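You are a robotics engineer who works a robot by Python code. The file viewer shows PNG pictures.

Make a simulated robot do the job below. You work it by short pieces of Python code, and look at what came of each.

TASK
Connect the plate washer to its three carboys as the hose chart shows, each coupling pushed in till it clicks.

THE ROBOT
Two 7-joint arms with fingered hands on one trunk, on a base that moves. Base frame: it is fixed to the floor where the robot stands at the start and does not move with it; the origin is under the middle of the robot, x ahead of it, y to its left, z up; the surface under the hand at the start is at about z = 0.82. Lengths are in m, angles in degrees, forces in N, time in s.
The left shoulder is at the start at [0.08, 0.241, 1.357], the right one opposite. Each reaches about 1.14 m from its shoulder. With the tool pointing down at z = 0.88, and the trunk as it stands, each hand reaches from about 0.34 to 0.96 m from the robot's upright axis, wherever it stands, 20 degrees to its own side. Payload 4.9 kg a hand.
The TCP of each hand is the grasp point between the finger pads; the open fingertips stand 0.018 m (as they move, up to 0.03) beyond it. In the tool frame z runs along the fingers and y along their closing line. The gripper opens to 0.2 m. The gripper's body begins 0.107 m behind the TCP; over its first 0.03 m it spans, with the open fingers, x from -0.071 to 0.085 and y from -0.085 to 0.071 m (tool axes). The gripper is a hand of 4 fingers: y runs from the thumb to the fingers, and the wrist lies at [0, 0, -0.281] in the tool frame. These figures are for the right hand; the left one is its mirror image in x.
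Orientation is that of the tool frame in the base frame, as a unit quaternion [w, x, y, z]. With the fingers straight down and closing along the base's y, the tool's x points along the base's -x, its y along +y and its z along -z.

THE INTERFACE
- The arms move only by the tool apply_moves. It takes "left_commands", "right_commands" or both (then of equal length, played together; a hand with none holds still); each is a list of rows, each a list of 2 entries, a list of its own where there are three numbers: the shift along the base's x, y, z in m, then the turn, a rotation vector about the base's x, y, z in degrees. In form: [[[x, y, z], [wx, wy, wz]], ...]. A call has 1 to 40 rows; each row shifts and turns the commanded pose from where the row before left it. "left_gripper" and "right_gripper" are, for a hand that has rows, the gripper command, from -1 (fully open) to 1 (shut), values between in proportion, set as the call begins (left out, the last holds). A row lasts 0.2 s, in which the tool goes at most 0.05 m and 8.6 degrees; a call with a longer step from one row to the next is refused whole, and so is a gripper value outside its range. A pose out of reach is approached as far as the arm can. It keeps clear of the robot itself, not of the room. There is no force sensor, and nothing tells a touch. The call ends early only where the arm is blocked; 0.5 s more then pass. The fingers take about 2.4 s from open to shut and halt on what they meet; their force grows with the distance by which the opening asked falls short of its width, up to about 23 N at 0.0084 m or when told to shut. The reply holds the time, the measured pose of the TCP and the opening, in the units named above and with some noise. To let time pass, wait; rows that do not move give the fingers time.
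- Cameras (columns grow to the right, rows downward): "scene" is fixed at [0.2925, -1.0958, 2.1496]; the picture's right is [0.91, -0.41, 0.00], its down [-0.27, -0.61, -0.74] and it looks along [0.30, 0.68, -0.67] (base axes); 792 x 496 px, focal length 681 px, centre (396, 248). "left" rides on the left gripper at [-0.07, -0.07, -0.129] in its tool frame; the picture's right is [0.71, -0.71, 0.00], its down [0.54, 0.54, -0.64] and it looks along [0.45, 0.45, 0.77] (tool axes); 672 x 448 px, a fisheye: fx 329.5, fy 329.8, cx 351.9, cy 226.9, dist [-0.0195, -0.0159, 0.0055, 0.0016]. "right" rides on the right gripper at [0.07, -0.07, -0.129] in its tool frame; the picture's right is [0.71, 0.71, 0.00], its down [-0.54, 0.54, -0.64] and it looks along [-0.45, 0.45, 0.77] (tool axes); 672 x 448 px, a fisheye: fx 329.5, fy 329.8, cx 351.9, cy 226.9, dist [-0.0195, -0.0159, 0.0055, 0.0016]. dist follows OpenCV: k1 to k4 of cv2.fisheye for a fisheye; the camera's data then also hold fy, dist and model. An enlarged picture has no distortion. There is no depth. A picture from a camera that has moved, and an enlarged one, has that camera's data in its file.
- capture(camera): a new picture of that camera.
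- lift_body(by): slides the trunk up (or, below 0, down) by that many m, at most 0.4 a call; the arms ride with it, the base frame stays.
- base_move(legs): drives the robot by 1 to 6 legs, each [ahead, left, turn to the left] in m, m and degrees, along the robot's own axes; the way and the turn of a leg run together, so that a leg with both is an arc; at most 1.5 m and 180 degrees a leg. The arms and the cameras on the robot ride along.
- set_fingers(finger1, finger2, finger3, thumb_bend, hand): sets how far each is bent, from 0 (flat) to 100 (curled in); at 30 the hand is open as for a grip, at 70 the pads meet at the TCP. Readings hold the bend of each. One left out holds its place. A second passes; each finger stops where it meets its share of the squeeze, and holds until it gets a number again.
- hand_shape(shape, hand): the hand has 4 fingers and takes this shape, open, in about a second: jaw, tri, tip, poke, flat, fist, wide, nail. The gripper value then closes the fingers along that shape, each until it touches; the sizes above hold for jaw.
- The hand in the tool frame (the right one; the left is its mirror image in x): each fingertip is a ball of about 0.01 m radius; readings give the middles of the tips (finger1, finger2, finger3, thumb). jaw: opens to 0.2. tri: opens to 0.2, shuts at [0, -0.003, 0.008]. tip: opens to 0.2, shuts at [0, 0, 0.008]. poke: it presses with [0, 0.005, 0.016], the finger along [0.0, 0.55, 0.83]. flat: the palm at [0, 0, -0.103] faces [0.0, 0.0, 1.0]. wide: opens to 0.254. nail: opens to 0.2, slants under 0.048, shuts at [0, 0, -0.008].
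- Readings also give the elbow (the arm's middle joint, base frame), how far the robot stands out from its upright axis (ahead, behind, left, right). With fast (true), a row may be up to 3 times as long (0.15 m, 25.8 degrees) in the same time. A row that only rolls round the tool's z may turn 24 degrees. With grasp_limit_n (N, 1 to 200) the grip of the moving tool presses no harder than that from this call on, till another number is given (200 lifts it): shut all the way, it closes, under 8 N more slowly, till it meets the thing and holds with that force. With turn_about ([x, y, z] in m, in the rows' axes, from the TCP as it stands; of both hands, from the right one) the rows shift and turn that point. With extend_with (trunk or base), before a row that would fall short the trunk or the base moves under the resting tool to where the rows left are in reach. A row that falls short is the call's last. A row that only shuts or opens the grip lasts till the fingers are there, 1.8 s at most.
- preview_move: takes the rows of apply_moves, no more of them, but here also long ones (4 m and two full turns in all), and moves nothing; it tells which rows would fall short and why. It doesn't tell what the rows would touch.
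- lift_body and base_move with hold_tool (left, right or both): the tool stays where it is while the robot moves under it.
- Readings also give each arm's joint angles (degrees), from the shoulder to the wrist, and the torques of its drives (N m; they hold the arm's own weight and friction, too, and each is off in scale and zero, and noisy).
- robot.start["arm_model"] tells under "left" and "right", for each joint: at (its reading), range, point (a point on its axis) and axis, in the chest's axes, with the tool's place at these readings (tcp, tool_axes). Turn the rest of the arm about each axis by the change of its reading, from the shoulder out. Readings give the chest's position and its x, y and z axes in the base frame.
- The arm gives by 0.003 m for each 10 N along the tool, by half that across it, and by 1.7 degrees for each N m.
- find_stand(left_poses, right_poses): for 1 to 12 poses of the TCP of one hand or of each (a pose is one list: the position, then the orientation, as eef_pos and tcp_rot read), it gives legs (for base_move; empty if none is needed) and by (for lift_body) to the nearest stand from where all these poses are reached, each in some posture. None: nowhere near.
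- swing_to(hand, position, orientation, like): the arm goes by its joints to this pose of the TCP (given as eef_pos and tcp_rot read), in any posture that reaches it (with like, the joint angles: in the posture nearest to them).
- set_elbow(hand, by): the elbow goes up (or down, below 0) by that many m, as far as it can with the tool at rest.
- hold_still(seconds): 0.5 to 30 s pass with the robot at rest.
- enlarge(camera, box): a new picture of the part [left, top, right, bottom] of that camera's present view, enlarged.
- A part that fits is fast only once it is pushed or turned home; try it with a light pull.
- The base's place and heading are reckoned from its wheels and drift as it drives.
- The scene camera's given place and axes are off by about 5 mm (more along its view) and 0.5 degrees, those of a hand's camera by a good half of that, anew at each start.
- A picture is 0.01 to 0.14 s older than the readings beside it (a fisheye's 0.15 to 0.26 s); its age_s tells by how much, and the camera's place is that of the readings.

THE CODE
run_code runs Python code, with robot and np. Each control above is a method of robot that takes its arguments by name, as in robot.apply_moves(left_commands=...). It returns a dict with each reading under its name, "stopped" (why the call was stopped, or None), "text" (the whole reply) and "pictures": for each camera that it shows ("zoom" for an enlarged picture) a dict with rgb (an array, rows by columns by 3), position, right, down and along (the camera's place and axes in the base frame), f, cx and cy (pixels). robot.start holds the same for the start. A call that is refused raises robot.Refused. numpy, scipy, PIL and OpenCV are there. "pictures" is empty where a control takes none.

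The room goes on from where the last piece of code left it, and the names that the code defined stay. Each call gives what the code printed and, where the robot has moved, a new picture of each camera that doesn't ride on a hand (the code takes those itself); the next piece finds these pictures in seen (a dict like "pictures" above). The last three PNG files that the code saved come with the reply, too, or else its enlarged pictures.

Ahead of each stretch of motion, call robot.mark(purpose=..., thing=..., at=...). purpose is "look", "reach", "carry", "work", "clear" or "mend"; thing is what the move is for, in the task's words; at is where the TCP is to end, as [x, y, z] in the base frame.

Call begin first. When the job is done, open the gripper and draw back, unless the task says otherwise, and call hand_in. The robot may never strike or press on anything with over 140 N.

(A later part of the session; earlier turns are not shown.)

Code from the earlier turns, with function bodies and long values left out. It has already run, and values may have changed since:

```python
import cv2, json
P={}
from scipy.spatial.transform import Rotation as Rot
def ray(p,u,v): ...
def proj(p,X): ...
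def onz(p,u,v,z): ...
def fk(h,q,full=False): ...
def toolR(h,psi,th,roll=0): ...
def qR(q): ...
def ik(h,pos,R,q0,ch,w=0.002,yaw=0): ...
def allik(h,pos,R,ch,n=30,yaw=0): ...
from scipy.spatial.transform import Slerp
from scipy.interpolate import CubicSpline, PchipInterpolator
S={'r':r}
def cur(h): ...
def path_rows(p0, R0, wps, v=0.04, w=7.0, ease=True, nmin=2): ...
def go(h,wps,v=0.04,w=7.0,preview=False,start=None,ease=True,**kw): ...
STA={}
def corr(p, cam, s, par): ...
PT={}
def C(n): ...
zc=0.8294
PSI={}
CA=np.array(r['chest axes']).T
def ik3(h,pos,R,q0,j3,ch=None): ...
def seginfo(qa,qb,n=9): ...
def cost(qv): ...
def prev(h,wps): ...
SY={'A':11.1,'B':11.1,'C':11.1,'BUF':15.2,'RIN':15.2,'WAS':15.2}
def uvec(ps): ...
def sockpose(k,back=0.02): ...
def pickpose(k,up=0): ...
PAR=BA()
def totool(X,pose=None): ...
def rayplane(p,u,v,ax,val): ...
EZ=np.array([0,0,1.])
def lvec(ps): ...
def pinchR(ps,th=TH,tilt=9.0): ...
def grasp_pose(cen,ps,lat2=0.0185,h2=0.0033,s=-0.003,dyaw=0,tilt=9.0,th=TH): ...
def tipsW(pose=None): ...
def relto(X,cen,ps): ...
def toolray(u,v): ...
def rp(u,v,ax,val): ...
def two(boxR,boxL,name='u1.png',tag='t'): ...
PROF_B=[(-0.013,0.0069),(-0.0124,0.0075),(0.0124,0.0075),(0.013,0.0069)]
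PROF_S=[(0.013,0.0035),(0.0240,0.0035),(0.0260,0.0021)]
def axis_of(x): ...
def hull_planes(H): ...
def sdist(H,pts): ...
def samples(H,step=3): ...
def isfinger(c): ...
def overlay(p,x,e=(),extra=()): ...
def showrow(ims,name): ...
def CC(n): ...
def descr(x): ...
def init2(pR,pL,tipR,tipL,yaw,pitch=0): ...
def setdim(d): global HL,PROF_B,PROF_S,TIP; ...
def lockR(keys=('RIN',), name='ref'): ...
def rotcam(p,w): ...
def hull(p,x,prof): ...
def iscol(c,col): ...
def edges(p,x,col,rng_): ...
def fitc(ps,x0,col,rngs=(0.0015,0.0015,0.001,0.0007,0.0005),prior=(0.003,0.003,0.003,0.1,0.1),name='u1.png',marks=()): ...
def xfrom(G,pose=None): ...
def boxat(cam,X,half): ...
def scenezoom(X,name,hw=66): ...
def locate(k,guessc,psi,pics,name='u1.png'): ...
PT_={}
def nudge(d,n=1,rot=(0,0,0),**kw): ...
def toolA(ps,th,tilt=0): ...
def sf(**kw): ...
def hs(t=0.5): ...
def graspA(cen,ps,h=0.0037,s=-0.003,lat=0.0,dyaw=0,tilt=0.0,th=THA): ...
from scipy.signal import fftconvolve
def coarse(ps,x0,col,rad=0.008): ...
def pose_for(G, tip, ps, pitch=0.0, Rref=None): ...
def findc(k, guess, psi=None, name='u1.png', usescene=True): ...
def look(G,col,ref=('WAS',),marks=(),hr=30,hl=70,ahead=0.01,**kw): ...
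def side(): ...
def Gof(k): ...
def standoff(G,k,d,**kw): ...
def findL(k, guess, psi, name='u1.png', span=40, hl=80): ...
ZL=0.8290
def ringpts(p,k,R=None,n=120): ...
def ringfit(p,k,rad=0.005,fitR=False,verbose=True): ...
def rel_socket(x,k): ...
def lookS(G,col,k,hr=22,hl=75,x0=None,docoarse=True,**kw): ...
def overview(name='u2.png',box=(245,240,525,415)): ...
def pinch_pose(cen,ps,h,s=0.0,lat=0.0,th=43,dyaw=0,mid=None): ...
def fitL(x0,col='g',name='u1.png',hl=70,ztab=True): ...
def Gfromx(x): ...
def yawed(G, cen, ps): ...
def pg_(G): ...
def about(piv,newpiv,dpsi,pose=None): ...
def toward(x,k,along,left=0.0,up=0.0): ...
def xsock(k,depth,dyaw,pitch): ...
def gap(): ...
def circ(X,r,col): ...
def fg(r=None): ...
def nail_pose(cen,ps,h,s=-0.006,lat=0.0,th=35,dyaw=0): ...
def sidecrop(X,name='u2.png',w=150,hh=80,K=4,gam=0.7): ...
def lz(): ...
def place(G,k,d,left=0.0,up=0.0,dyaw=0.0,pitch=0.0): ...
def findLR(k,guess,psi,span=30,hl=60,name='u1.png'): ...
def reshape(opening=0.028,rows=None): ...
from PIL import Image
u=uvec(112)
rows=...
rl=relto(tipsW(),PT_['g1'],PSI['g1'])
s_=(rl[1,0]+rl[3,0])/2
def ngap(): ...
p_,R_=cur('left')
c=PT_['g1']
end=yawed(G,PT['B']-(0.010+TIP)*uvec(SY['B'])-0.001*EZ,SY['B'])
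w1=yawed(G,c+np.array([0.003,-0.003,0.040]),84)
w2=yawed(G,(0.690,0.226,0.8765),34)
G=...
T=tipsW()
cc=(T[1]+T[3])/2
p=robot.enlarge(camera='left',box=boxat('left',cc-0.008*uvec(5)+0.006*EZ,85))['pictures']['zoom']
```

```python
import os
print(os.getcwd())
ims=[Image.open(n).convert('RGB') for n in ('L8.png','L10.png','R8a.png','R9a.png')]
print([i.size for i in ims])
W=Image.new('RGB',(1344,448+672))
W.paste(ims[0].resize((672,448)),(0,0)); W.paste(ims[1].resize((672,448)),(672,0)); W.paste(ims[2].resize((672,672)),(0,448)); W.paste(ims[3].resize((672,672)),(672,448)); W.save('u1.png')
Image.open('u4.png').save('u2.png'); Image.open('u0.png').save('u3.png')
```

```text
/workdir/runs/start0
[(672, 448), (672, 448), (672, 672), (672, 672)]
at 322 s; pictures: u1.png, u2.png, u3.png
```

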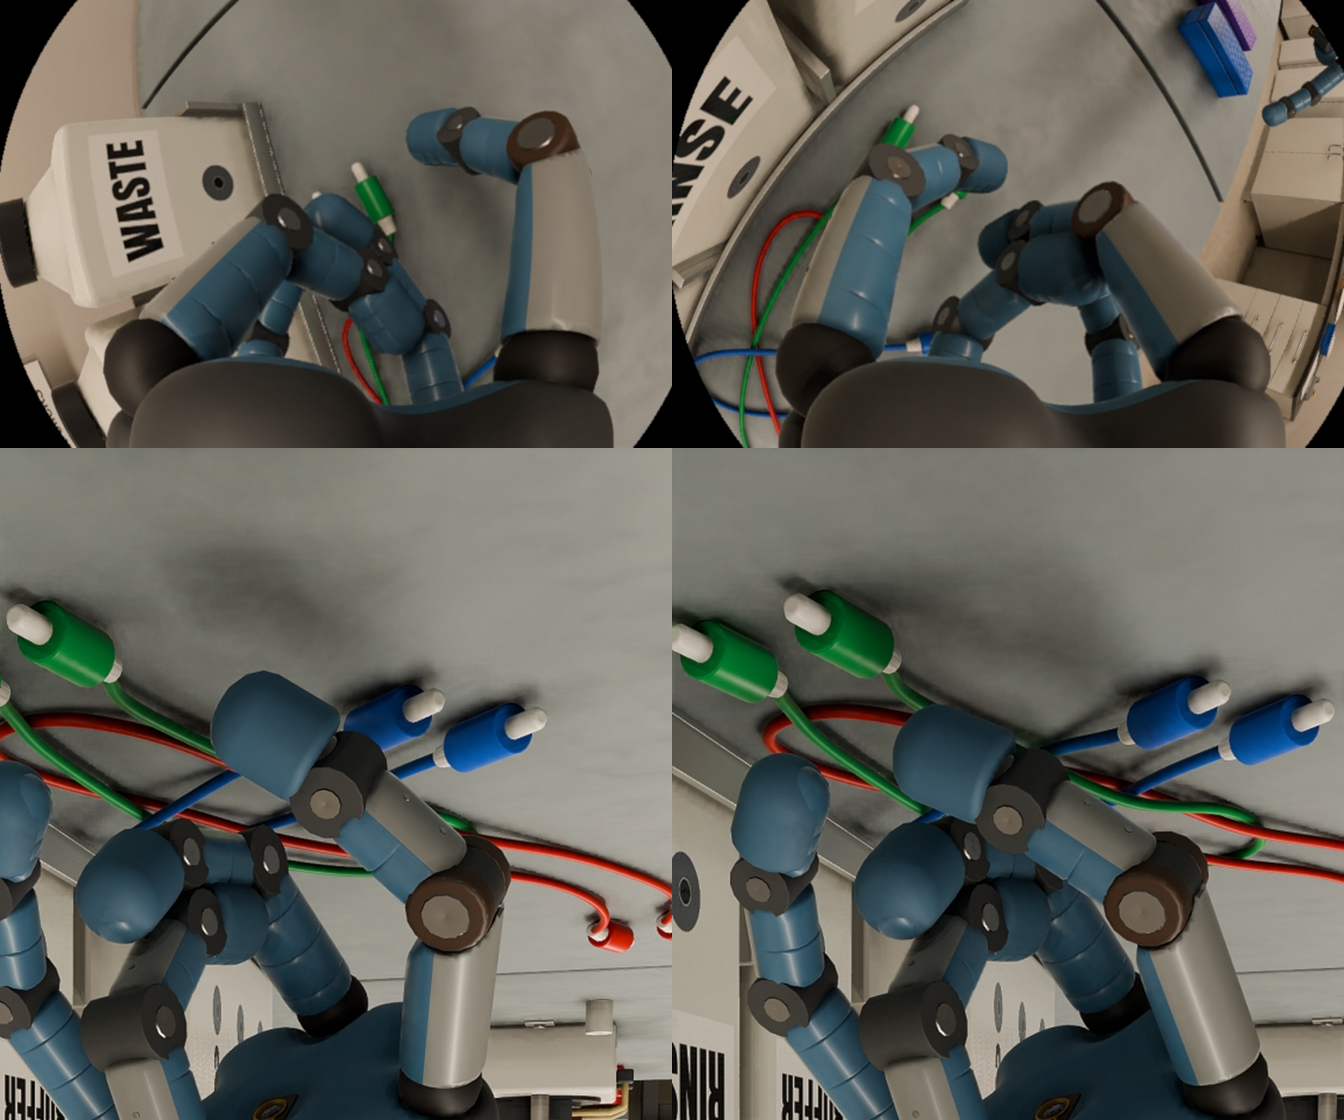

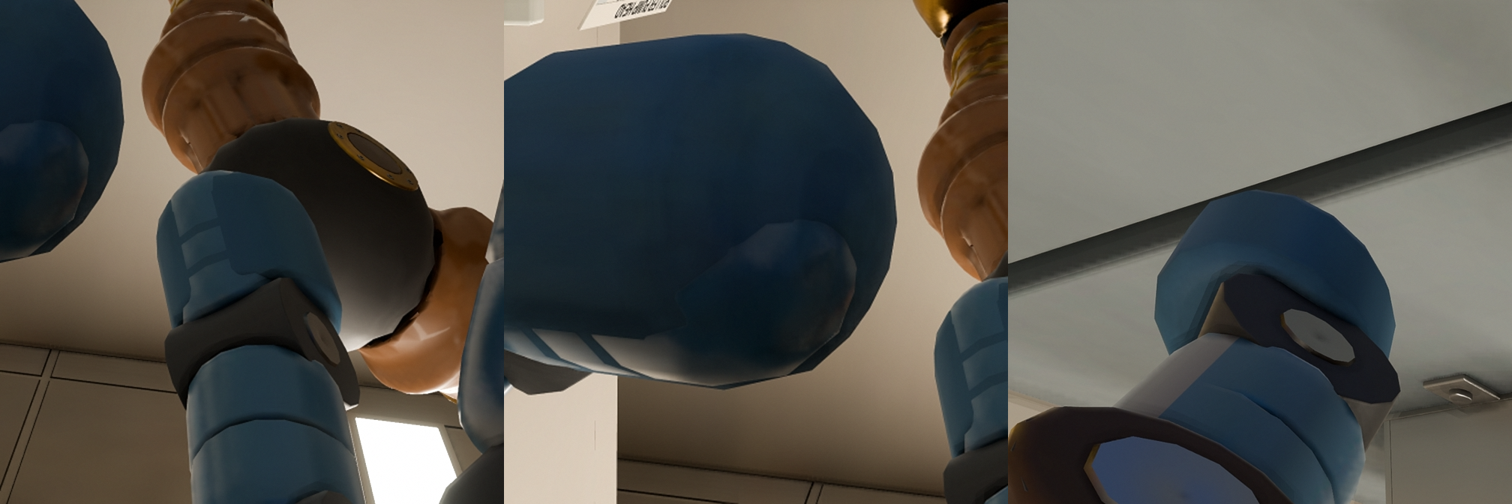

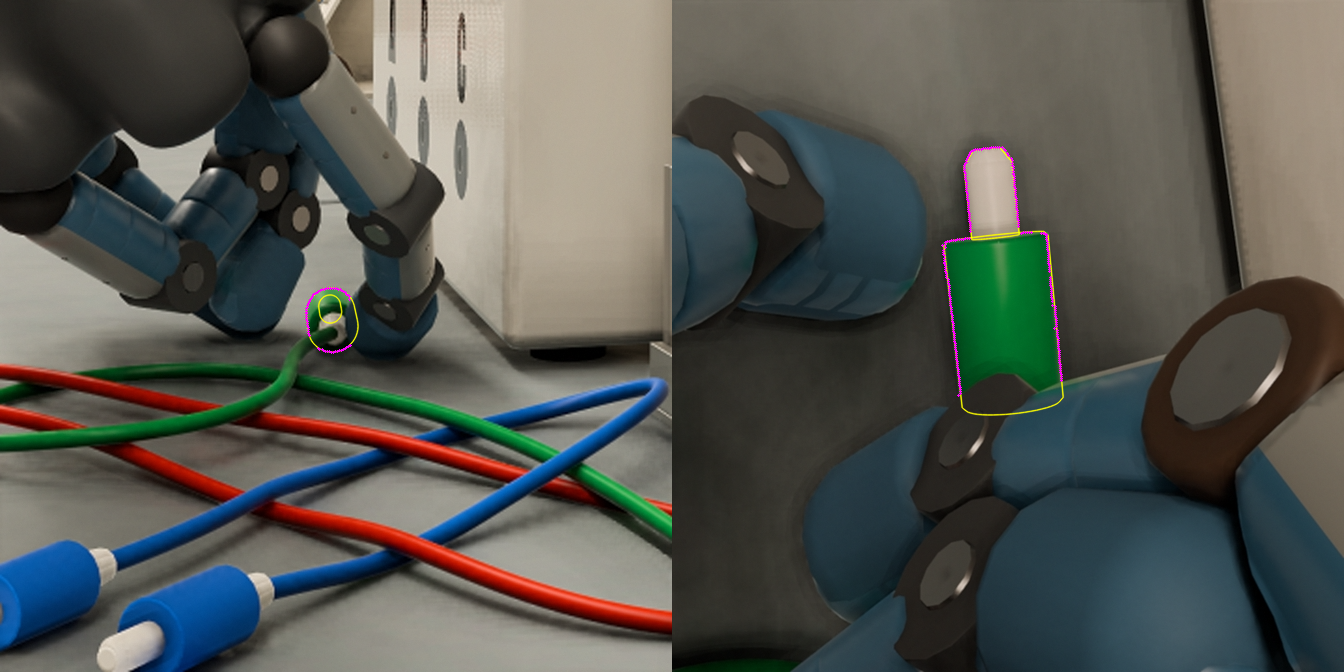

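```python
X=np.array([0.86,0.25,0.96])
ps=scenezoom(X,'tS',hw=75); im=np.ascontiguousarray(ps['rgb']).copy()
u,v=proj(P['R2'],X)
pr=robot.enlarge(camera='right',box=[int(u)-40,int(v)-40,int(u)+40,int(v)+40])['pictures']['zoom']; P['tR']=pr; STA['tR']=('right',None); pr=rotcam(CC('tR'),S['w']); im2=np.ascontiguousarray(pr['rgb']).copy()
for k in 'ABC':
    for d,hh in ((0,0.955),(0.09,0.955),(0.09,0.975)):
        Y=PT[k]+d*uvec(SY[k]); Y[2]=hh
        for q,I in ((ps,im),(pr,im2)):
            a,b=proj(q,Y); cv2.drawMarker(I,(int(a),int(b)),(0,255,255) if hh<0.96 else (255,0,255),cv2.MARKER_CROSS,10,1)
Image.fromarray(im).resize((im.shape[1]*3//2,im.shape[0]*3//2),Image.LANCZOS).save('u1.png'); Image.fromarray(im2[::-1,::-1]).resize((1008,1008),Image.LANCZOS).save('u2.png')
print(pr['position'])
```

```text
[ 0.7969 -0.6908  0.9847]
at 322 s; pictures: u1.png, u2.png
```

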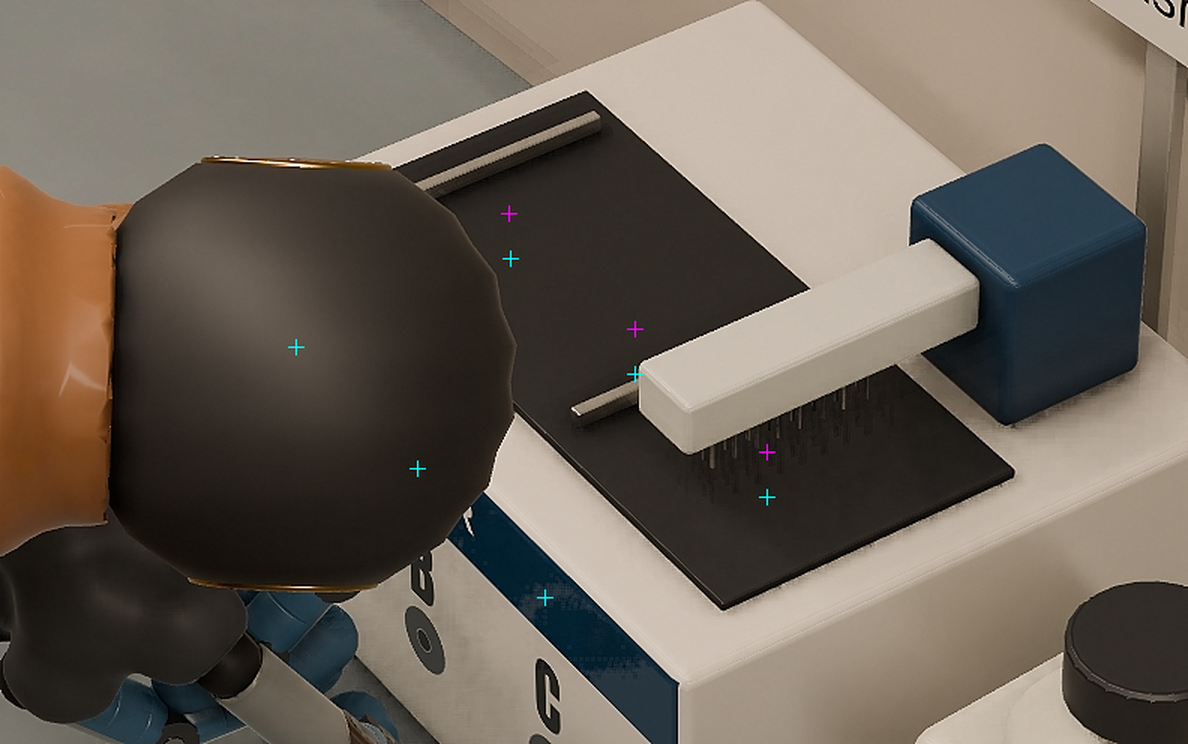

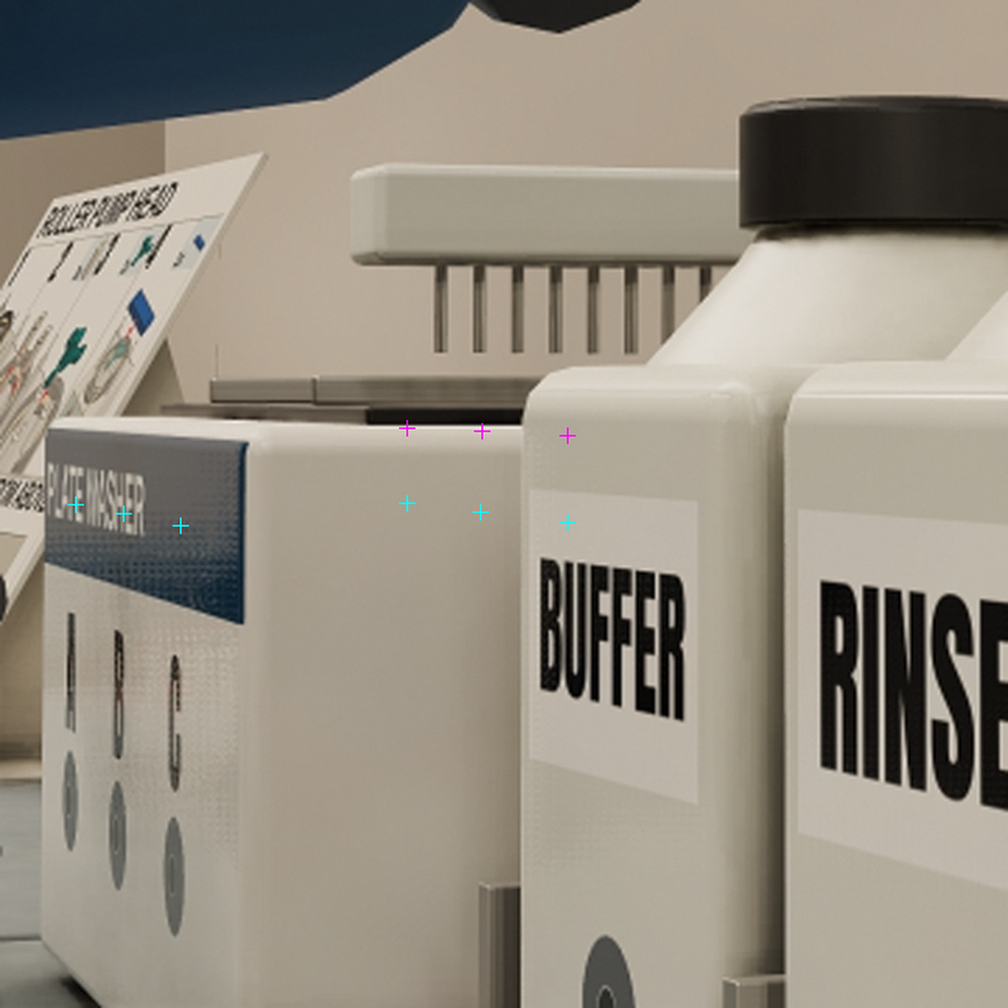

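```python
S['w']=lockR(('WAS',))
for k,g,ps in (('b1',(0.7339,-0.1824),-120),('b2',(0.6989,-0.1624),-120),('g2',(0.862,-0.233),-60)):
    findc(k,g,ps)
r=S['r']; print(r['left_joint angles'],r['left_elbow'],r['right_joint angles'],r['right_elbow'],r['chest position'])
ch=np.array(r['chest position'])
def stickR(ps,th=45,roll=20,h='right'):
    # helper hand, heading ps, rolled so that finger1 is the lowest
    return Rot.from_rotvec(uvec(ps)*np.radians(roll if h=='right' else -roll)).as_matrix()@toolA(ps,th)
def chain(h,poses,q0=None):
    q=np.array(S['r'][h+'_joint angles'] if q0 is None else q0); p0,R0=fk(h,q); p0=ch+CA@p0; R0=CA@R0
    for p1,R1 in poses:
        sl=Slerp([0,1],Rot.from_matrix([R0,R1]))
        for t in np.linspace(0,1,9)[1:]:
            q,e,pts=ik(h,p0+(np.array(p1)-p0)*t,sl(t).as_matrix(),q,ch)
        print(h,q.round(0),'err',round(e,4),'elbow',pts[3].round(2),'wrist',pts[5].round(2)); p0,R0=np.array(p1),R1
    return q
c=PT_['b1']; ps=PSI['b1']
pk=graspA(c,ps,h=0.05,s=-0.006,th=21)
ins=(PT['BUF']-0.04*uvec(15.2),toolA(15.2,42))
chain('left',[(np.array([0.68,0.2,0.97]),toolR('left',5,30)),pk,((pk[0]+ins[0])/2,toolA(-55,32)),ins])
RH=stickR(ps+180); print(RH.round(2))
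tip=c+0.023*uvec(ps)+0.03*EZ
chain('right',[(tip-RH@np.array([0.05,0,0.02]),RH)])
```

```text
WAS [  343.6   357.4 10706. ] [348.1 359.2]
edge pts [[123, 36], [90, 30]] med 0.07 scale [1.002 0.999] off [ 0.1 -0.   0.1 -0. ]
b1 [ 0.7336 -0.183   0.8294] [-119.5042    0.2636]
edge pts [[148, 37], [90, 30]] med 0.01 scale [1.006 0.999] off [ 0.1 -0.1  0.1 -0.1]
b2 [ 0.6991 -0.1633  0.8292] [-118.9569    0.3702]
edge pts [[165, 41], [94, 34]] med 0.07 scale [0.999 0.998] off [-0. -0. -0.  0.]
g2 [ 0.8614 -0.228   0.8293] [-59.427    0.2943]
[-26.0, 89.3, 127.4, 121.4, -30.4, -69.8, -24.3] [0.5964, -0.1242, 1.3281] [64.1, 53.1, -68.1, 80.8, 101.2, -89.4, -120.5] [0.3761, -0.7578, 1.1048] [0.1074, -0.2048, 1.3586]
left [-33. 100. 120. 134. -44. -69. -21.] err 0.0 elbow [ 0.57 -0.17  1.42] wrist [0.54 0.19 1.21]
left [-47.  98. 128.  93. -91. -72.  17.] err 0.0 elbow [ 0.51 -0.27  1.4 ] wrist [ 0.79 -0.09  1.15]
left [-39. 103. 138. 109. -57. -63.  40.] err 0.0 elbow [ 0.54 -0.22  1.43] wrist [0.69 0.01 1.12]
left [-49. 102. 144. 112.   2. -29.  61.] err 0.0 elbow [ 0.49 -0.28  1.42] wrist [ 0.64 -0.09  1.09]
[[ 0.82 -0.56  0.14]
 [-0.46 -0.5   0.73]
 [-0.34 -0.66 -0.66]]
right [  50.   76. -119.  114.   79.  -23. -172.] err 0.0 elbow [ 0.48 -0.75  1.23] wrist [ 0.64 -0.4   1.08]
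at 322 s; pictures: u1.png
```

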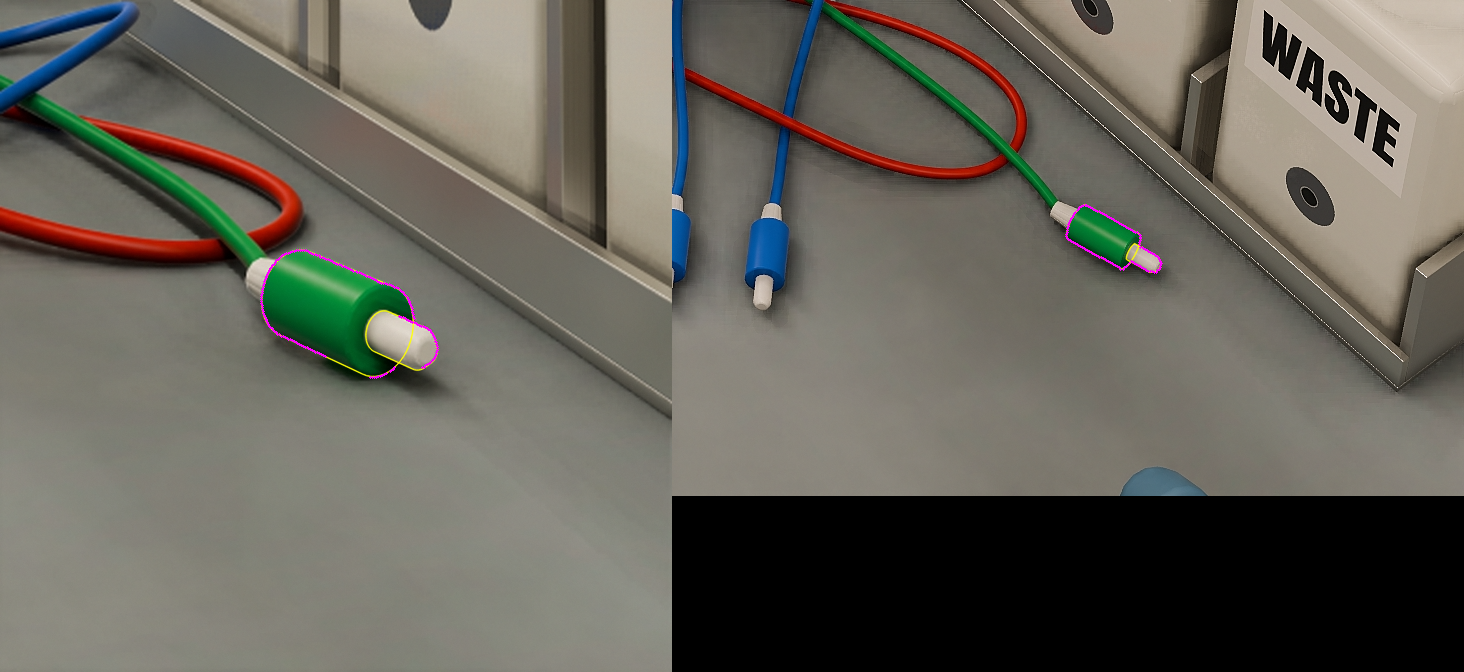

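```python
def fam(h,pose,n=60,tag=''):
    sols=allik(h,pose[0],pose[1],ch,n=n); sols.sort(key=lambda s:(np.sign(s[0][5]),s[0][2])); last=None
    print('--',h,tag,len(sols))
    for q,pts in sols:
        if last is None or np.abs(q-last).max()>35:
            print(q.round(0),'elbow',pts[3].round(2)); last=q
fam('left',pk,tag='pick b1'); fam('left',ins,tag='ins BUF'); fam('left',(PT['C']-0.04*uvec(11),toolA(11,42)),tag='ins C')
FL=np.diag([-1.,-1,1])
def stickF(ps,th=45,roll=20,h='right'):
    # helper: thumb (and camera) at the rear, rolled so that finger1 is the lowest
    return Rot.from_rotvec(uvec(ps)*np.radians(-roll if h=='right' else roll)).as_matrix()@toolA(ps,th)@FL
RF=stickF(ps+180); print(RF.round(2))
chain('right',[(tip-RF@np.array([0.05,0,0.02]),RF)])
fam('right',(tip-RF@np.array([0.05,0,0.02]),RF),tag='press F')
fam('right',graspA(np.array([0.64,0.24,zc]),115,th=21),tag='pick g1'); fam('right',(PT['B']-0.04*uvec(11),toolA(11,42)),tag='ins B')
```

```text
-- left pick b1 36
[  25.   96. -125.   93.  121.  -45.  108.] elbow [0.6  0.2  1.39]
[ 34.  53. -78.  93.  72. -93. 113.] elbow [0.5  0.21 1.1 ]
[  16.   32.  -39.   93.   45. -115.  100.] elbow [0.44 0.09 1.  ]
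[ -59.   64.   91.   93.  -54. -109.   28.] elbow [ 0.42 -0.29  1.16]
[  13.  108. -145.   93.  -28.   33.  -92.] elbow [0.61 0.12 1.46]
[  34.   78. -104.   93.  -84.   66.  -64.] elbow [0.56 0.25 1.25]
[  28.   40.  -60.   93. -122.  106.  -73.] elbow [0.47 0.15 1.03]
[ -59.   57.   83.   93.  135.  115. -146.] elbow [ 0.41 -0.26  1.12]
[ -44.  102.  134.   93.   84.   67. -163.] elbow [ 0.52 -0.25  1.42]
-- left ins BUF 52
[  14.  105. -147.  112.   35.  -59.  -36.] elbow [0.61 0.12 1.44]
[  48.   54. -103.  112.   11.  -87.  -97.] elbow [0.45 0.28 1.09]
[ 97. -42. -84. 112. -34. -61. 167.] elbow [ 0.26 -0.25  1.02]
[  39.   13.  -62.  112.  -15.  -86. -142.] elbow [0.3  0.08 0.93]
[ -10.    7.   -7.  112.  -20.  -82. -152.] elbow [0.27 0.02 0.92]
[ -80.   21.   78.  112.  -29.  -73. -172.] elbow [ 0.25 -0.12  0.94]
[-83.  37.  92. 112. -34. -64. 172.] elbow [ 0.25 -0.23  1.  ]
[-74.  70. 113. 112. -33. -44. 135.] elbow [ 0.33 -0.35  1.19]
[-62.  90. 129. 112. -19. -32.  97.] elbow [ 0.42 -0.34  1.34]
[-48. 103. 145. 112.   3. -29.  58.] elbow [ 0.49 -0.28  1.43]
[  17.  103. -144.  112. -145.   61.  141.] elbow [0.61 0.14 1.43]
[  41.   73. -115.  112. -158.   81.  104.] elbow [0.53 0.28 1.21]
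[ 97. -40. -86. 112. 146.  63. -10.] elbow [ 0.26 -0.24  1.01]
[ 32.  11. -54. 112. 164.  85.  36.] elbow [0.29 0.07 0.92]
[ -6.   7. -11. 112. 160.  83.  28.] elbow [0.28 0.02 0.92]
[-46.   8.  33. 112. 158.  80.  23.] elbow [ 0.27 -0.02  0.92]
[-83.  34.  90. 112. 147.  66.  -5.] elbow [ 0.25 -0.21  0.99]
[-73.  72. 114. 112. 147.  42. -48.] elbow [ 0.34 -0.35  1.21]
[-60.  92. 131. 112. 164.  31. -88.] elbow [ 0.43 -0.34  1.35]
-- left ins C 18
[  94.   39. -110.  125.   10.  -75. -136.] elbow [0.2  0.31 1.  ]
[ 97. -22. -71. 125.  -5. -78. 156.] elbow [ 0.24 -0.11  0.94]
[ -51.   -9.   57.  125.    2.  -79. -172.] elbow [0.18 0.09 0.91]
[ -99.  -63.   63.  125.   13.  -69. -108.] elbow [0.28 0.42 1.14]
[ -60.  -12.   64.  125.    3.  -78. -168.] elbow [0.18 0.12 0.92]
[-82.  23. 108. 125.  -6. -78. 154.] elbow [ 0.24 -0.12  0.94]
[-53.  72. 121. 125. -13. -67.  96.] elbow [ 0.46 -0.27  1.2 ]
[[-0.82  0.14  0.56]
 [ 0.46  0.73  0.5 ]
 [-0.34  0.66 -0.66]]
right [ 78.  12. -95. 119.  27. -71. -44.] err 0.0 elbow [ 0.24 -0.52  0.92] wrist [ 0.6  -0.38  1.08]
-- right press F 48
[  24.  102. -146.  119.  -16.  -40.  102.] elbow [ 0.6  -0.61  1.42]
[  53.   69. -118.  119.   20.  -42.   27.] elbow [ 0.46 -0.75  1.18]
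[  65.   44. -106.  119.   29.  -54.   -9.] elbow [ 0.34 -0.7   1.03]
[ 73.  -2. -81. 119.  23. -78. -58.] elbow [ 0.22 -0.42  0.91]
[  97.  -48.  -72.  119.    2.  -89. -106.] elbow [ 0.26 -0.13  1.05]
[ 37.  -0. -46. 119.  24. -77. -56.] elbow [ 0.22 -0.44  0.91]
[-12.  -0.   2. 119.  24. -77. -56.] elbow [ 0.22 -0.44  0.91]
[-47.  -0.  37. 119.  24. -77. -55.] elbow [ 0.22 -0.44  0.91]
[-107.  -24.   81.  119.   29.  -65.  -31.] elbow [ 0.27 -0.6   0.95]
[ -84.   43.  106.  119.    5.  -89. -101.] elbow [ 0.25 -0.15  1.02]
[ -54.   94.  136.  119.  -23.  -78. -163.] elbow [ 0.47 -0.1   1.36]
[  50.   74. -121.  119. -164.   40. -144.] elbow [ 0.48 -0.75  1.22]
[  71.   29. -101.  119. -150.   62.  154.] elbow [ 0.29 -0.63  0.96]
[  44.   -1.  -53.  119. -156.   77.  124.] elbow [ 0.22 -0.44  0.91]
[  -5.   -0.   -5.  119. -156.   77.  124.] elbow [ 0.22 -0.44  0.91]
[ -54.   -0.   45.  119. -156.   77.  125.] elbow [ 0.22 -0.44  0.91]
[-64.  82. 126. 119. 163.  84.  33.] elbow [ 0.41 -0.06  1.28]
-- right pick g1 47
[ -33.   89. -139.   49.  148.  -41.  121.] elbow [ 0.54 -0.18  1.32]
[ -25.   76. -104.   49.  104.  -55.  134.] elbow [ 0.55 -0.22  1.24]
[ 106.  -64. -103.   49.  -41.  -83.   88.] elbow [ 0.33 -0.07  1.17]
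[-26.  62. -70.  49.  71. -70. 133.] elbow [ 0.52 -0.23  1.16]
[-48.  48.  -4.  49.  22. -88. 117.] elbow [ 0.42 -0.18  1.09]
[-70.  56.  55.  49. -22. -88.  96.] elbow [ 0.35 -0.09  1.13]
[-74.  72.  95.  49. -57. -77.  82.] elbow [ 0.34 -0.05  1.22]
[ -36.   91. -147.   49.  -20.   40.  -64.] elbow [ 0.53 -0.16  1.34]
[ -28.   83. -120.   49.  -58.   48.  -50.] elbow [ 0.55 -0.21  1.28]
[ 107.  -62. -108.   49.  144.   84.  -90.] elbow [ 0.34 -0.07  1.16]
[ -25.   75. -101.   49.  -79.   56.  -45.] elbow [ 0.55 -0.23  1.23]
[106. -66. -99.  49. 135.  82. -93.] elbow [ 0.33 -0.06  1.18]
[-24.  70. -90.  49. -90.  61. -45.] elbow [ 0.55 -0.23  1.21]
[ -29.   56.  -55.   49. -121.   76.  -49.] elbow [ 0.5  -0.23  1.13]
[ -43.   49.  -16.   49. -150.   86.  -60.] elbow [ 0.44 -0.19  1.09]
[-68.  54.  47.  49. 164.  89. -81.] elbow [ 0.35 -0.11  1.12]
[-74.  69.  88.  49. 129.  79. -96.] elbow [ 0.33 -0.05  1.2 ]
[ -63.   91.  147.   49.   71.   53. -101.] elbow [ 0.41 -0.06  1.34]
-- right ins B 49
[ -41.   92. -141.   62.   67.  -53.  -65.] elbow [ 0.5  -0.13  1.34]
[  93.  -51. -121.   62.  -63.  -57. -147.] elbow [ 0.23 -0.09  1.09]
[ -32.   81. -115.   62.   47.  -67.  -75.] elbow [ 0.53 -0.18  1.27]
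[  88.  -59. -102.   62.  -77.  -47. -151.] elbow [ 0.21 -0.05  1.14]
[-29.  71. -98.  62.  33. -74. -84.] elbow [ 0.53 -0.21  1.21]
[  88.  -62.  -97.   62.  -81.  -44. -152.] elbow [ 0.21 -0.05  1.15]
[-29.  63. -84.  62.  21. -78. -92.] elbow [ 0.51 -0.22  1.16]
[ -45.   43.  -31.   62.  -16.  -79. -118.] elbow [ 0.4  -0.2   1.05]
[ -76.   43.   31.   62.  -47.  -67. -139.] elbow [ 0.28 -0.13  1.05]
[ -92.   64.   86.   62.  -83.  -42. -152.] elbow [ 0.21 -0.04  1.16]
[ -83.   89.  133.   62. -159.  -17. -122.] elbow [ 0.26 -0.    1.32]
[-78.  94. 145.  62. 164. -16. -96.] elbow [ 0.3  -0.01  1.35]
[ -36.   88. -130.   62. -121.   60.  111.] elbow [ 0.52 -0.15  1.31]
[  92.  -51. -121.   62.  116.   56.   33.] elbow [ 0.23 -0.09  1.09]
[ -30.   76. -107.   62. -140.   70.  101.] elbow [ 0.53 -0.19  1.24]
[  89.  -59. -104.   62.  105.   48.   29.] elbow [ 0.21 -0.06  1.13]
[ -29.   66.  -89.   62. -155.   76.   91.] elbow [ 0.52 -0.21  1.18]
[-48.  41. -23.  62. 160.  78.  59.] elbow [ 0.38 -0.19  1.05]
[-84.  47.  49.  62. 123.  61.  36.] elbow [ 0.25 -0.1   1.07]
[-92.  67.  92.  62.  92.  39.  27.] elbow [ 0.2  -0.03  1.18]
[-83.  89. 133.  62.  22.  17.  58.] elbow [ 0.26 -0.    1.32]
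at 322 s; pictures: none, as the robot has not moved
```

```python
def rows_n(p0,R0,wps,n,ease=True,v=0.04,w=7.0):
    ps=[np.array(p0)]+[np.array(p) for p,_ in wps]; Rs=[R0]+[R for _,R in wps]
    seg=[max(np.linalg.norm(ps[i+1]-ps[i])/v,np.degrees(Rot.from_matrix(Rs[i+1]@Rs[i].T).magnitude())/w,1e-3) for i in range(len(wps))]
    T=np.r_[0,np.cumsum(seg)]; fp=PchipInterpolator(T,np.array(ps)); fr=Slerp(T,Rot.from_matrix(np.array(Rs)))
    sp=np.ones(n)
    if ease and n>=4: sp[0]=sp[-1]=0.35; sp[1]=sp[-2]=0.75
    ts=np.clip(np.r_[0,np.cumsum(sp)]/sp.sum()*T[-1],0,T[-1]); X=fp(ts); Q=fr(ts)
    return [[a.tolist(),b.tolist()] for a,b in zip(np.diff(X,axis=0),np.degrees((Q[1:]*Q[:-1].inv()).as_rotvec()))]
def go2(W,v=0.04,w=7.0,preview=False,n=None,start=None,**kw):
    st_={h:(start[h] if start and h in start else cur(h)) for h in W}
    N=max([len(path_rows(*st_[h],W[h],v,w)) for h in W]+[n or 0])
    while True:
        rows={h:rows_n(*st_[h],W[h],N,v=v,w=w) for h in W}
        if all(np.linalg.norm(a)<0.049 and np.linalg.norm(b)<8.5 for h in W for a,b in rows[h]): break
        N+=1
    if preview:
        print(N,robot.preview_move(**{h+'_commands':rows[h][:40] for h in W})['text']); return rows
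    for i in range(0,N,40):
        rr=robot.apply_moves(**{h+'_commands':rows[h][i:i+40] for h in W},**kw); S['r']=rr
        if rr['stopped']: print('STOPPED',rr['stopped']); break
    return rr
def nud(h,d,n=1,rot=(0,0,0),**kw):
    rr=robot.apply_moves(**{h+'_commands':[[(np.array(d)/n).tolist(),(np.array(rot,float)/n).tolist()]]*n},**kw); S['r']=rr
    if rr['stopped']: print('STOPPED',rr['stopped'])
    return rr
def fh(h,r=None):
    r=r or S['r']; S['r']=r; T=np.array(r[h+'_fingertips'])
    print(h,r['clock'],r[h+'_bend'],(T*1000).round(1).tolist(),'gap13 %.1f'%(np.linalg.norm(T[0]-T[2])*1000))
def setf(h,**kw):
    r=robot.set_fingers(hand=h,**kw); fh(h,r); return r
def wait(t):
    S['r']=robot.hold_still(seconds=t); return S['r']
def tipsH(h):
    p_,R_=cur(h); return p_+np.array(S['r'][h+'_fingertips'])@R_.T
def zoomc(cam,X,half):
    p=corr(robot.capture(camera=cam)['pictures'][cam],cam,None,PAR); S['full'+cam]=p
    u,v=proj(p,X); H,W=p['rgb'].shape[:2]; u=int(np.clip(u,half,W-half)); v=int(np.clip(v,half,H-half))
    return corr(robot.enlarge(camera=cam,box=[u-half,v-half,u+half,v+half])['pictures']['zoom'],cam,None,PAR)
def upright(p,im=None):
    im=p['rgb'] if im is None else im
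    k=int(np.argmax([-p['down'][2],p['right'][2],p['down'][2],-p['right'][2]])); return np.ascontiguousarray(np.rot90(im,k))
def stick_m(h,R):
    T=np.array(S['r'][h+'_fingertips'])[0]; d=R.T@(-EZ); d[2]=0; d/=np.linalg.norm(d)
    return T+np.array([0.0022*np.sign(T[0]),0,0])+0.0033*d
c=PT_['b1']; ps=PSI['b1']
RF=stickF(ps+180-20,th=47,roll=20)
hovR=(c+0.035*uvec(ps)+0.040*EZ-RF@np.array([0.056,0,0.020]),RF)
hovL=graspA(c,ps,h=0.065,s=-0.020,th=21)
wL0=(np.array([0.645,0.185,0.975]),toolR('left',0,28))
prev('left',[wL0,(np.array([0.69,0.0,0.985]),toolA(-105,12)),hovL]); prev('right',[hovR]); print(hovR[0],hovL[0])
```

```text
every row is in reach
left fingertips at the last pose, as now bent (base frame): [[0.734, -0.13, 0.957], [0.753, -0.15, 0.904], [0.765, -0.161, 0.927], [0.738, -0.174, 0.911]]
every row is in reach
right fingertips at the last pose, as now bent (base frame): [[0.677, -0.178, 0.86], [0.782, -0.187, 0.972], [0.681, -0.257, 0.93], [0.704, -0.326, 0.822]]
[ 0.7364 -0.2594  0.9013] [ 0.7448 -0.1632  0.9016]
at 322 s; pictures: scene
```

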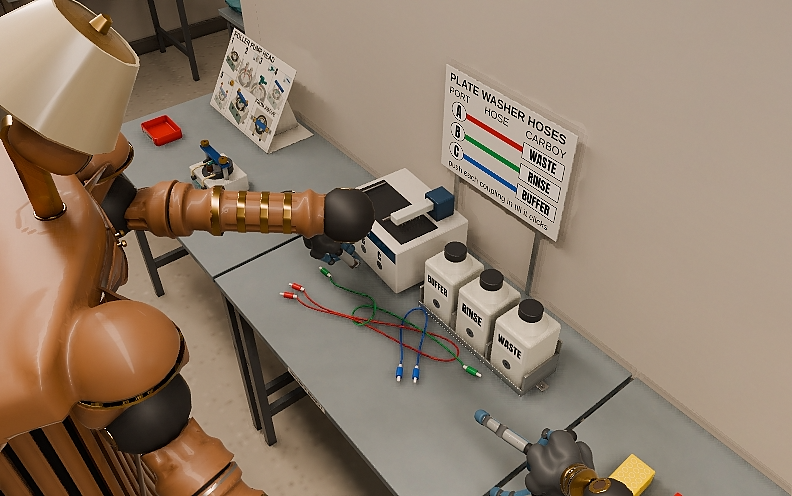

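```python
robot.mark(purpose='reach',thing='blue hose coupling',at=hovL[0].tolist())
setf('right',finger2=100,finger1=48)
p_,R_=cur('left')
go('left',[(p_+np.array([-0.03,-0.008,0.015]),R_),wL0],grasp_limit_n=200)
fh('left',robot.hand_shape(shape='jaw',hand='left'))
setf('left',finger2=100)
setf('right',thumb_bend=100)
setf('left',thumb_bend=100,finger1=62,finger3=62)
pR,RR_=cur('right')
go2({'left':[(np.array([0.69,0.0,0.985]),toolA(-105,12)),(hovL[0]+np.array([0.005,0.02,0.03]),hovL[1])],
     'right':[(hovR[0]+np.array([0.0,-0.04,0.04]),hovR[1])]},v=0.025,w=5)
fh('left'); fh('right'); print(S['r']['left_joint angles'],S['r']['right_joint angles'])
a=robot.capture(camera='left')['pictures']['left']['rgb']; b=robot.capture(camera='right')['pictures']['right']['rgb']
Image.fromarray(np.hstack([a,b[::-1,::-1]])).save('u1.png')
```

```text
right 323.4 [40.0, 45.0, 100.0, 32.0] [[83.4, -0.6, 12.8], [-0.1, 70.2, 15.4], [26.0, -0.1, -56.2], [-0.5, -109.8, 8.4]] gap13 89.8
left 326.0 [32.0, 32.0, 33.0, 31.0] [[-103.7, 0.2, 10.2], [0.4, 106.1, 9.6], [100.6, 0.1, 11.9], [0.5, -107.6, 8.8]] gap13 204.3
left 327.3 [30.0, 47.0, 30.0, 31.0] [[-108.9, 0.1, 7.7], [-0.2, 63.6, 15.3], [109.5, 0.8, 8.5], [0.6, -110.3, 7.3]] gap13 218.4
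right 328.6 [48.0, 90.0, 100.0, 63.0] [[65.9, 0.1, 7.7], [-0.4, -20.1, -34.0], [28.3, 0.0, -63.8], [-0.1, -22.1, 1.3]] gap13 80.8
left 329.9 [47.0, 91.0, 47.0, 62.0] [[-65.1, -0.6, 14.9], [-0.4, -22.0, -36.4], [64.9, -0.1, 15.5], [0.3, -22.3, 2.0]] gap13 130.0
left 334.7 [62.0, 100.0, 62.0, 85.0] [[-29.6, 0.3, 7.8], [0.4, -21.8, -58.3], [30.5, -0.5, 8.3], [-0.4, 20.5, -22.6]] gap13 60.1
right 334.7 [48.0, 91.0, 100.0, 92.0] [[65.9, 0.1, 7.7], [0.0, -13.8, -40.0], [29.1, 2.7, -69.3], [0.9, 6.8, -13.6]] gap13 85.4
[-45.7, 101.3, 124.3, 94.7, -94.0, -76.0, 15.4] [90.8, 17.6, -110.7, 131.8, 12.5, -73.9, -18.6]
at 335 s; pictures: scene, u1.png
```

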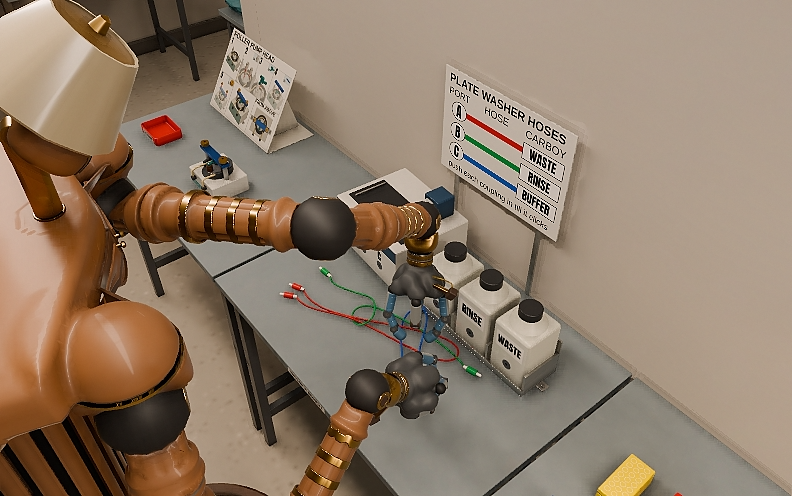

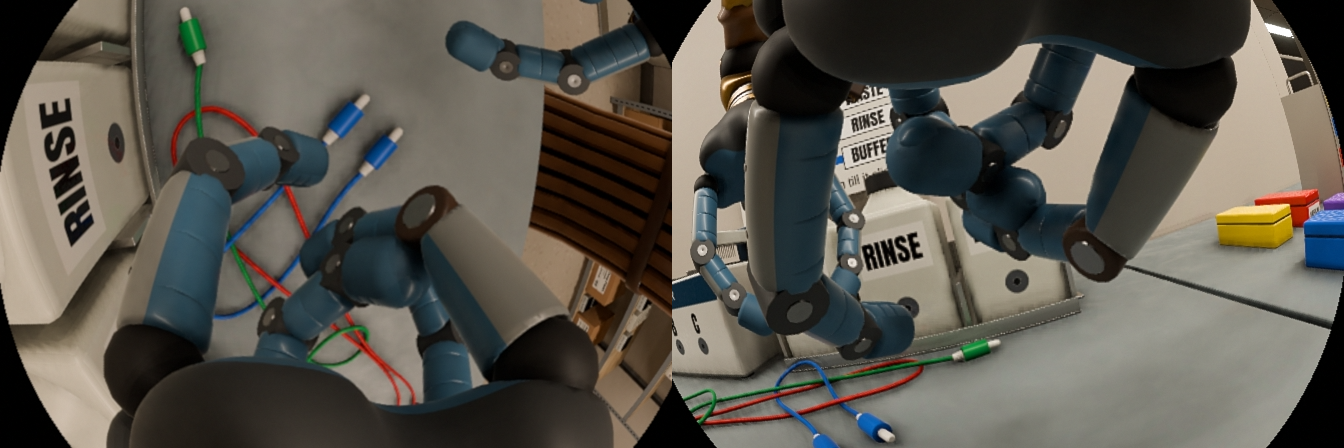

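```python
ZT=0.8215
def findH(k,cam,guess,psi,span=16,hl=60,name='u1.png',pitch=0.0,rad=0.012,store=True,prp=0.002):
    a_=np.radians(abs(pitch)); X=np.array([guess[0],guess[1],ZL-0.0078+0.0078*np.cos(a_)+0.01285*np.sin(a_)]); p=zoomc(cam,X,hl); S['z'+cam]=p
    im=cv2.GaussianBlur(p['rgb'].astype(np.float32),(0,0),1.0); mb=iscol(im,k[0]); dark=isfinger(im)|(im.max(-1)<60)
    m=np.linalg.norm(X-p['position'])/p['f']; R=int(rad/m); sb=np.where(mb,1.0,np.where(dark,0,-1.0)); ss=np.where(mb,-1.0,0.0); best=None
    for a in psi+np.arange(-span,span+1,4):
        x0=np.r_[X,np.radians(a),np.radians(pitch)]; TB=np.zeros(im.shape[:2],np.uint8); cv2.fillPoly(TB,[hull(p,x0,PROF_B).astype(np.int32)],1)
        TS=np.zeros_like(TB); cv2.fillPoly(TS,[hull(p,x0,PROF_S).astype(np.int32)],1); TB[TS>0]=0
        rg=cv2.dilate(TB|TS,np.ones((2*int(0.003/m)+1,)*2,np.uint8))-(TB|TS)
        sc=fftconvolve(sb,TB[::-1,::-1].astype(float),'full')+fftconvolve(ss,(rg+TS)[::-1,::-1].astype(float),'full')
        H,W=TB.shape; sub=sc[H-1-R:H+R,W-1-R:W+R]; i,j=np.unravel_index(sub.argmax(),sub.shape)
        if best is None or sub[i,j]>best[0]: u,v=proj(p,X); best=(sub[i,j],a,onz(p,u+j-R,v+i-R,X[2]))
    x=fitc([p],np.r_[best[2],np.radians(best[1]),np.radians(pitch)],k[0],prior=(0.003,0.003,0.0001,0.1,prp),name=name)
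    if store: PT_[k]=np.r_[x[:2],zc]; PSI[k]=float(np.degrees(x[3]))
    print(k,cam,x[:3].round(4),np.degrees(x[3:]).round(1)); return x
def stick_pose(h,R,cen,ps,xs,zs):
    return np.array([cen[0],cen[1],ZT])+xs*uvec(ps)+zs*EZ-R@stick_m(h,R),R
def stickW(h):
    p_,R_=cur(h); return p_+R_@stick_m(h,R_)
x=findH('b1','left',c,ps,hl=40,store=False); x=findH('b1','right',c,ps,hl=40,store=False,name='u2.png')
hovR=stick_pose('right',RF,c,ps,0.024,0.027); hovL=graspA(c,ps,h=0.034,s=-0.016,th=21)
robot.mark(purpose='reach',thing='blue hose coupling',at=hovL[0].tolist())
go2({'left':[hovL],'right':[(hovR[0]+np.array([0,-0.008,0.018]),RF),hovR]},v=0.02)
fh('left'); fh('right')
xl=findH('b1','left',c,ps,hl=70,store=False); xr=findH('b1','right',c,ps,hl=60,store=False,name='u2.png')
print('stick vs right-cam',relto(stickW('right'),np.r_[xr[:2],ZT],np.degrees(xr[3])),'vs left-cam',relto(stickW('right'),np.r_[xl[:2],ZT],np.degrees(xl[3])))
```

```text
edge pts [[379, 144]] med 0.03 scale [1.004] off [ 0.1 -0. ]
b1 left [ 0.7348 -0.1791  0.829 ] [-119.9    0. ]
edge pts [[218, 79]] med 0.06 scale [1.008] off [-0.1  0. ]
b1 right [ 0.7342 -0.1806  0.829 ] [-119.5    0.1]
left 336.6 [62.0, 100.0, 62.0, 85.0] [[-29.6, 0.3, 7.8], [0.4, -21.8, -58.3], [30.5, -0.5, 8.3], [0.3, 19.7, -21.1]] gap13 60.1
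right 336.6 [48.0, 91.0, 100.0, 91.0] [[65.9, 0.1, 7.7], [0.0, -13.8, -40.0], [28.9, 1.9, -68.6], [0.4, 7.9, -13.7]] gap13 84.8
edge pts [[223, 0]] med 0.01 scale [1.001] off [ 0. -0.]
b1 left [ 0.7352 -0.1809  0.829 ] [-119.7    0. ]
edge pts [[71, 37]] med 0.06 scale [1.005] off [-0.  0.]
b1 right [ 0.734  -0.1814  0.829 ] [-119.2    0. ]
stick vs right-cam [[25.2 -1.  25.5]] vs left-cam [[26.3 -1.5 25.5]]
at 337 s; pictures: scene, u1.png, u2.png
```

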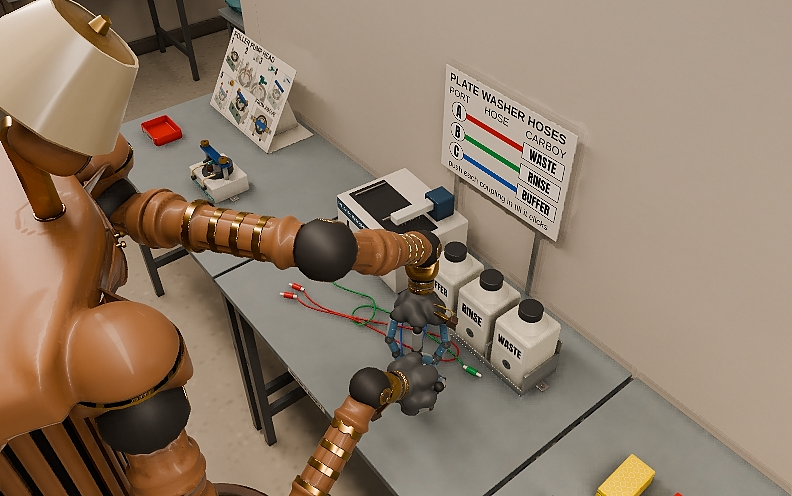

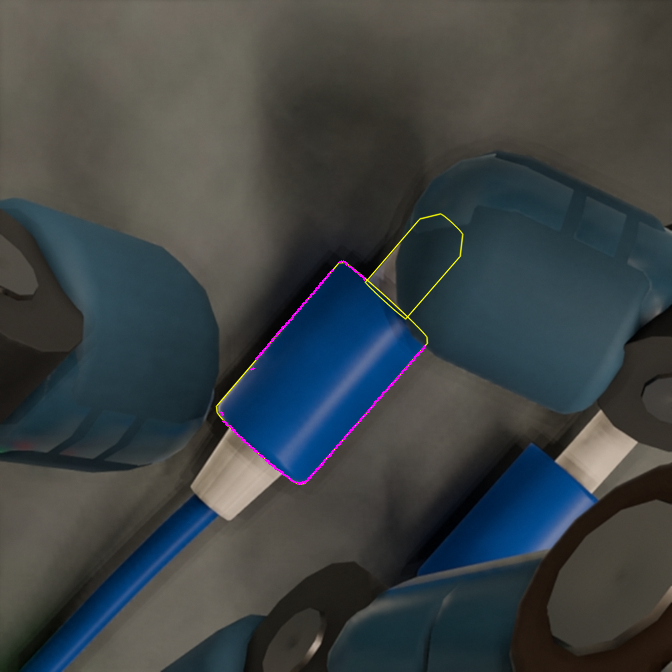

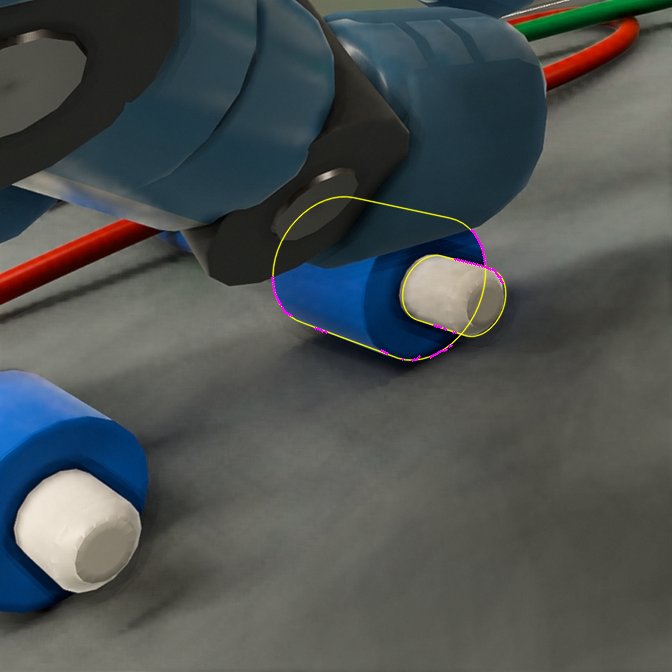

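```python
pr=S['zright']; p_,R_=cur('right')
print('flipped?',pr['down'][2])
def toolpt(h,p,u,v,ax,val):
    p_,R_=cur(h); o,d=ray(p,u,v); o=R_.T@(o-p_); d=R_.T@d; return o+d*(val-o[ax])/d[ax]
for yv in (-0.009,-0.011):
    D=toolpt('right',pr,671-315,671-203,1,yv); print('DIP',(D*1000).round(1))
D[1]=0; T0=np.array(S['r']['right_fingertips'])[0]
print('link',(T0-D)/np.linalg.norm(T0-D),np.linalg.norm(T0-D))
c0=np.r_[xr[:2],ZT]
print('DIP rel',relto(p_+R_@D,c0,ps),'tip rel',relto(p_+R_@T0,c0,ps),'b2',relto(PT_['b2'],c0,ps))
print('corner',relto(p_+R_@toolpt('right',pr,671-215,671-283,1,-0.010),c0,ps))
pl=zoomc('left',p_+R_@D,90); im=np.ascontiguousarray(pl['rgb']).copy()
for X in (p_+R_@T0,p_+R_@D,p_+R_@(D+[0,0.01,0]),stickW('right')):
    a,b=proj(pl,X); cv2.drawMarker(im,(int(a),int(b)),(0,255,255),cv2.MARKER_CROSS,12,1)
im2=np.ascontiguousarray(pr['rgb']).copy()
for X in (p_+R_@T0,p_+R_@D,stickW('right')):
    a,b=proj(pr,X); cv2.drawMarker(im2,(int(a),int(b)),(0,255,255),cv2.MARKER_CROSS,12,1)
showrow([im,im2[::-1,::-1]],'u1.png')
```

```text
flipped? 0.970097568996126
DIP [ 80.2  -9.  -14.6]
DIP [ 79.9 -11.  -18.4]
link [-0.4707  0.0034  0.8823] 0.029639190259058684
DIP rel [[ 35.6 -22.2  40.8]] tip rel [[24.3  2.4 28.7]] b2 [[  1.4 -39.3   7.7]]
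corner [[ 38.6 -30.   29.4]]
at 337 s; pictures: u1.png
```

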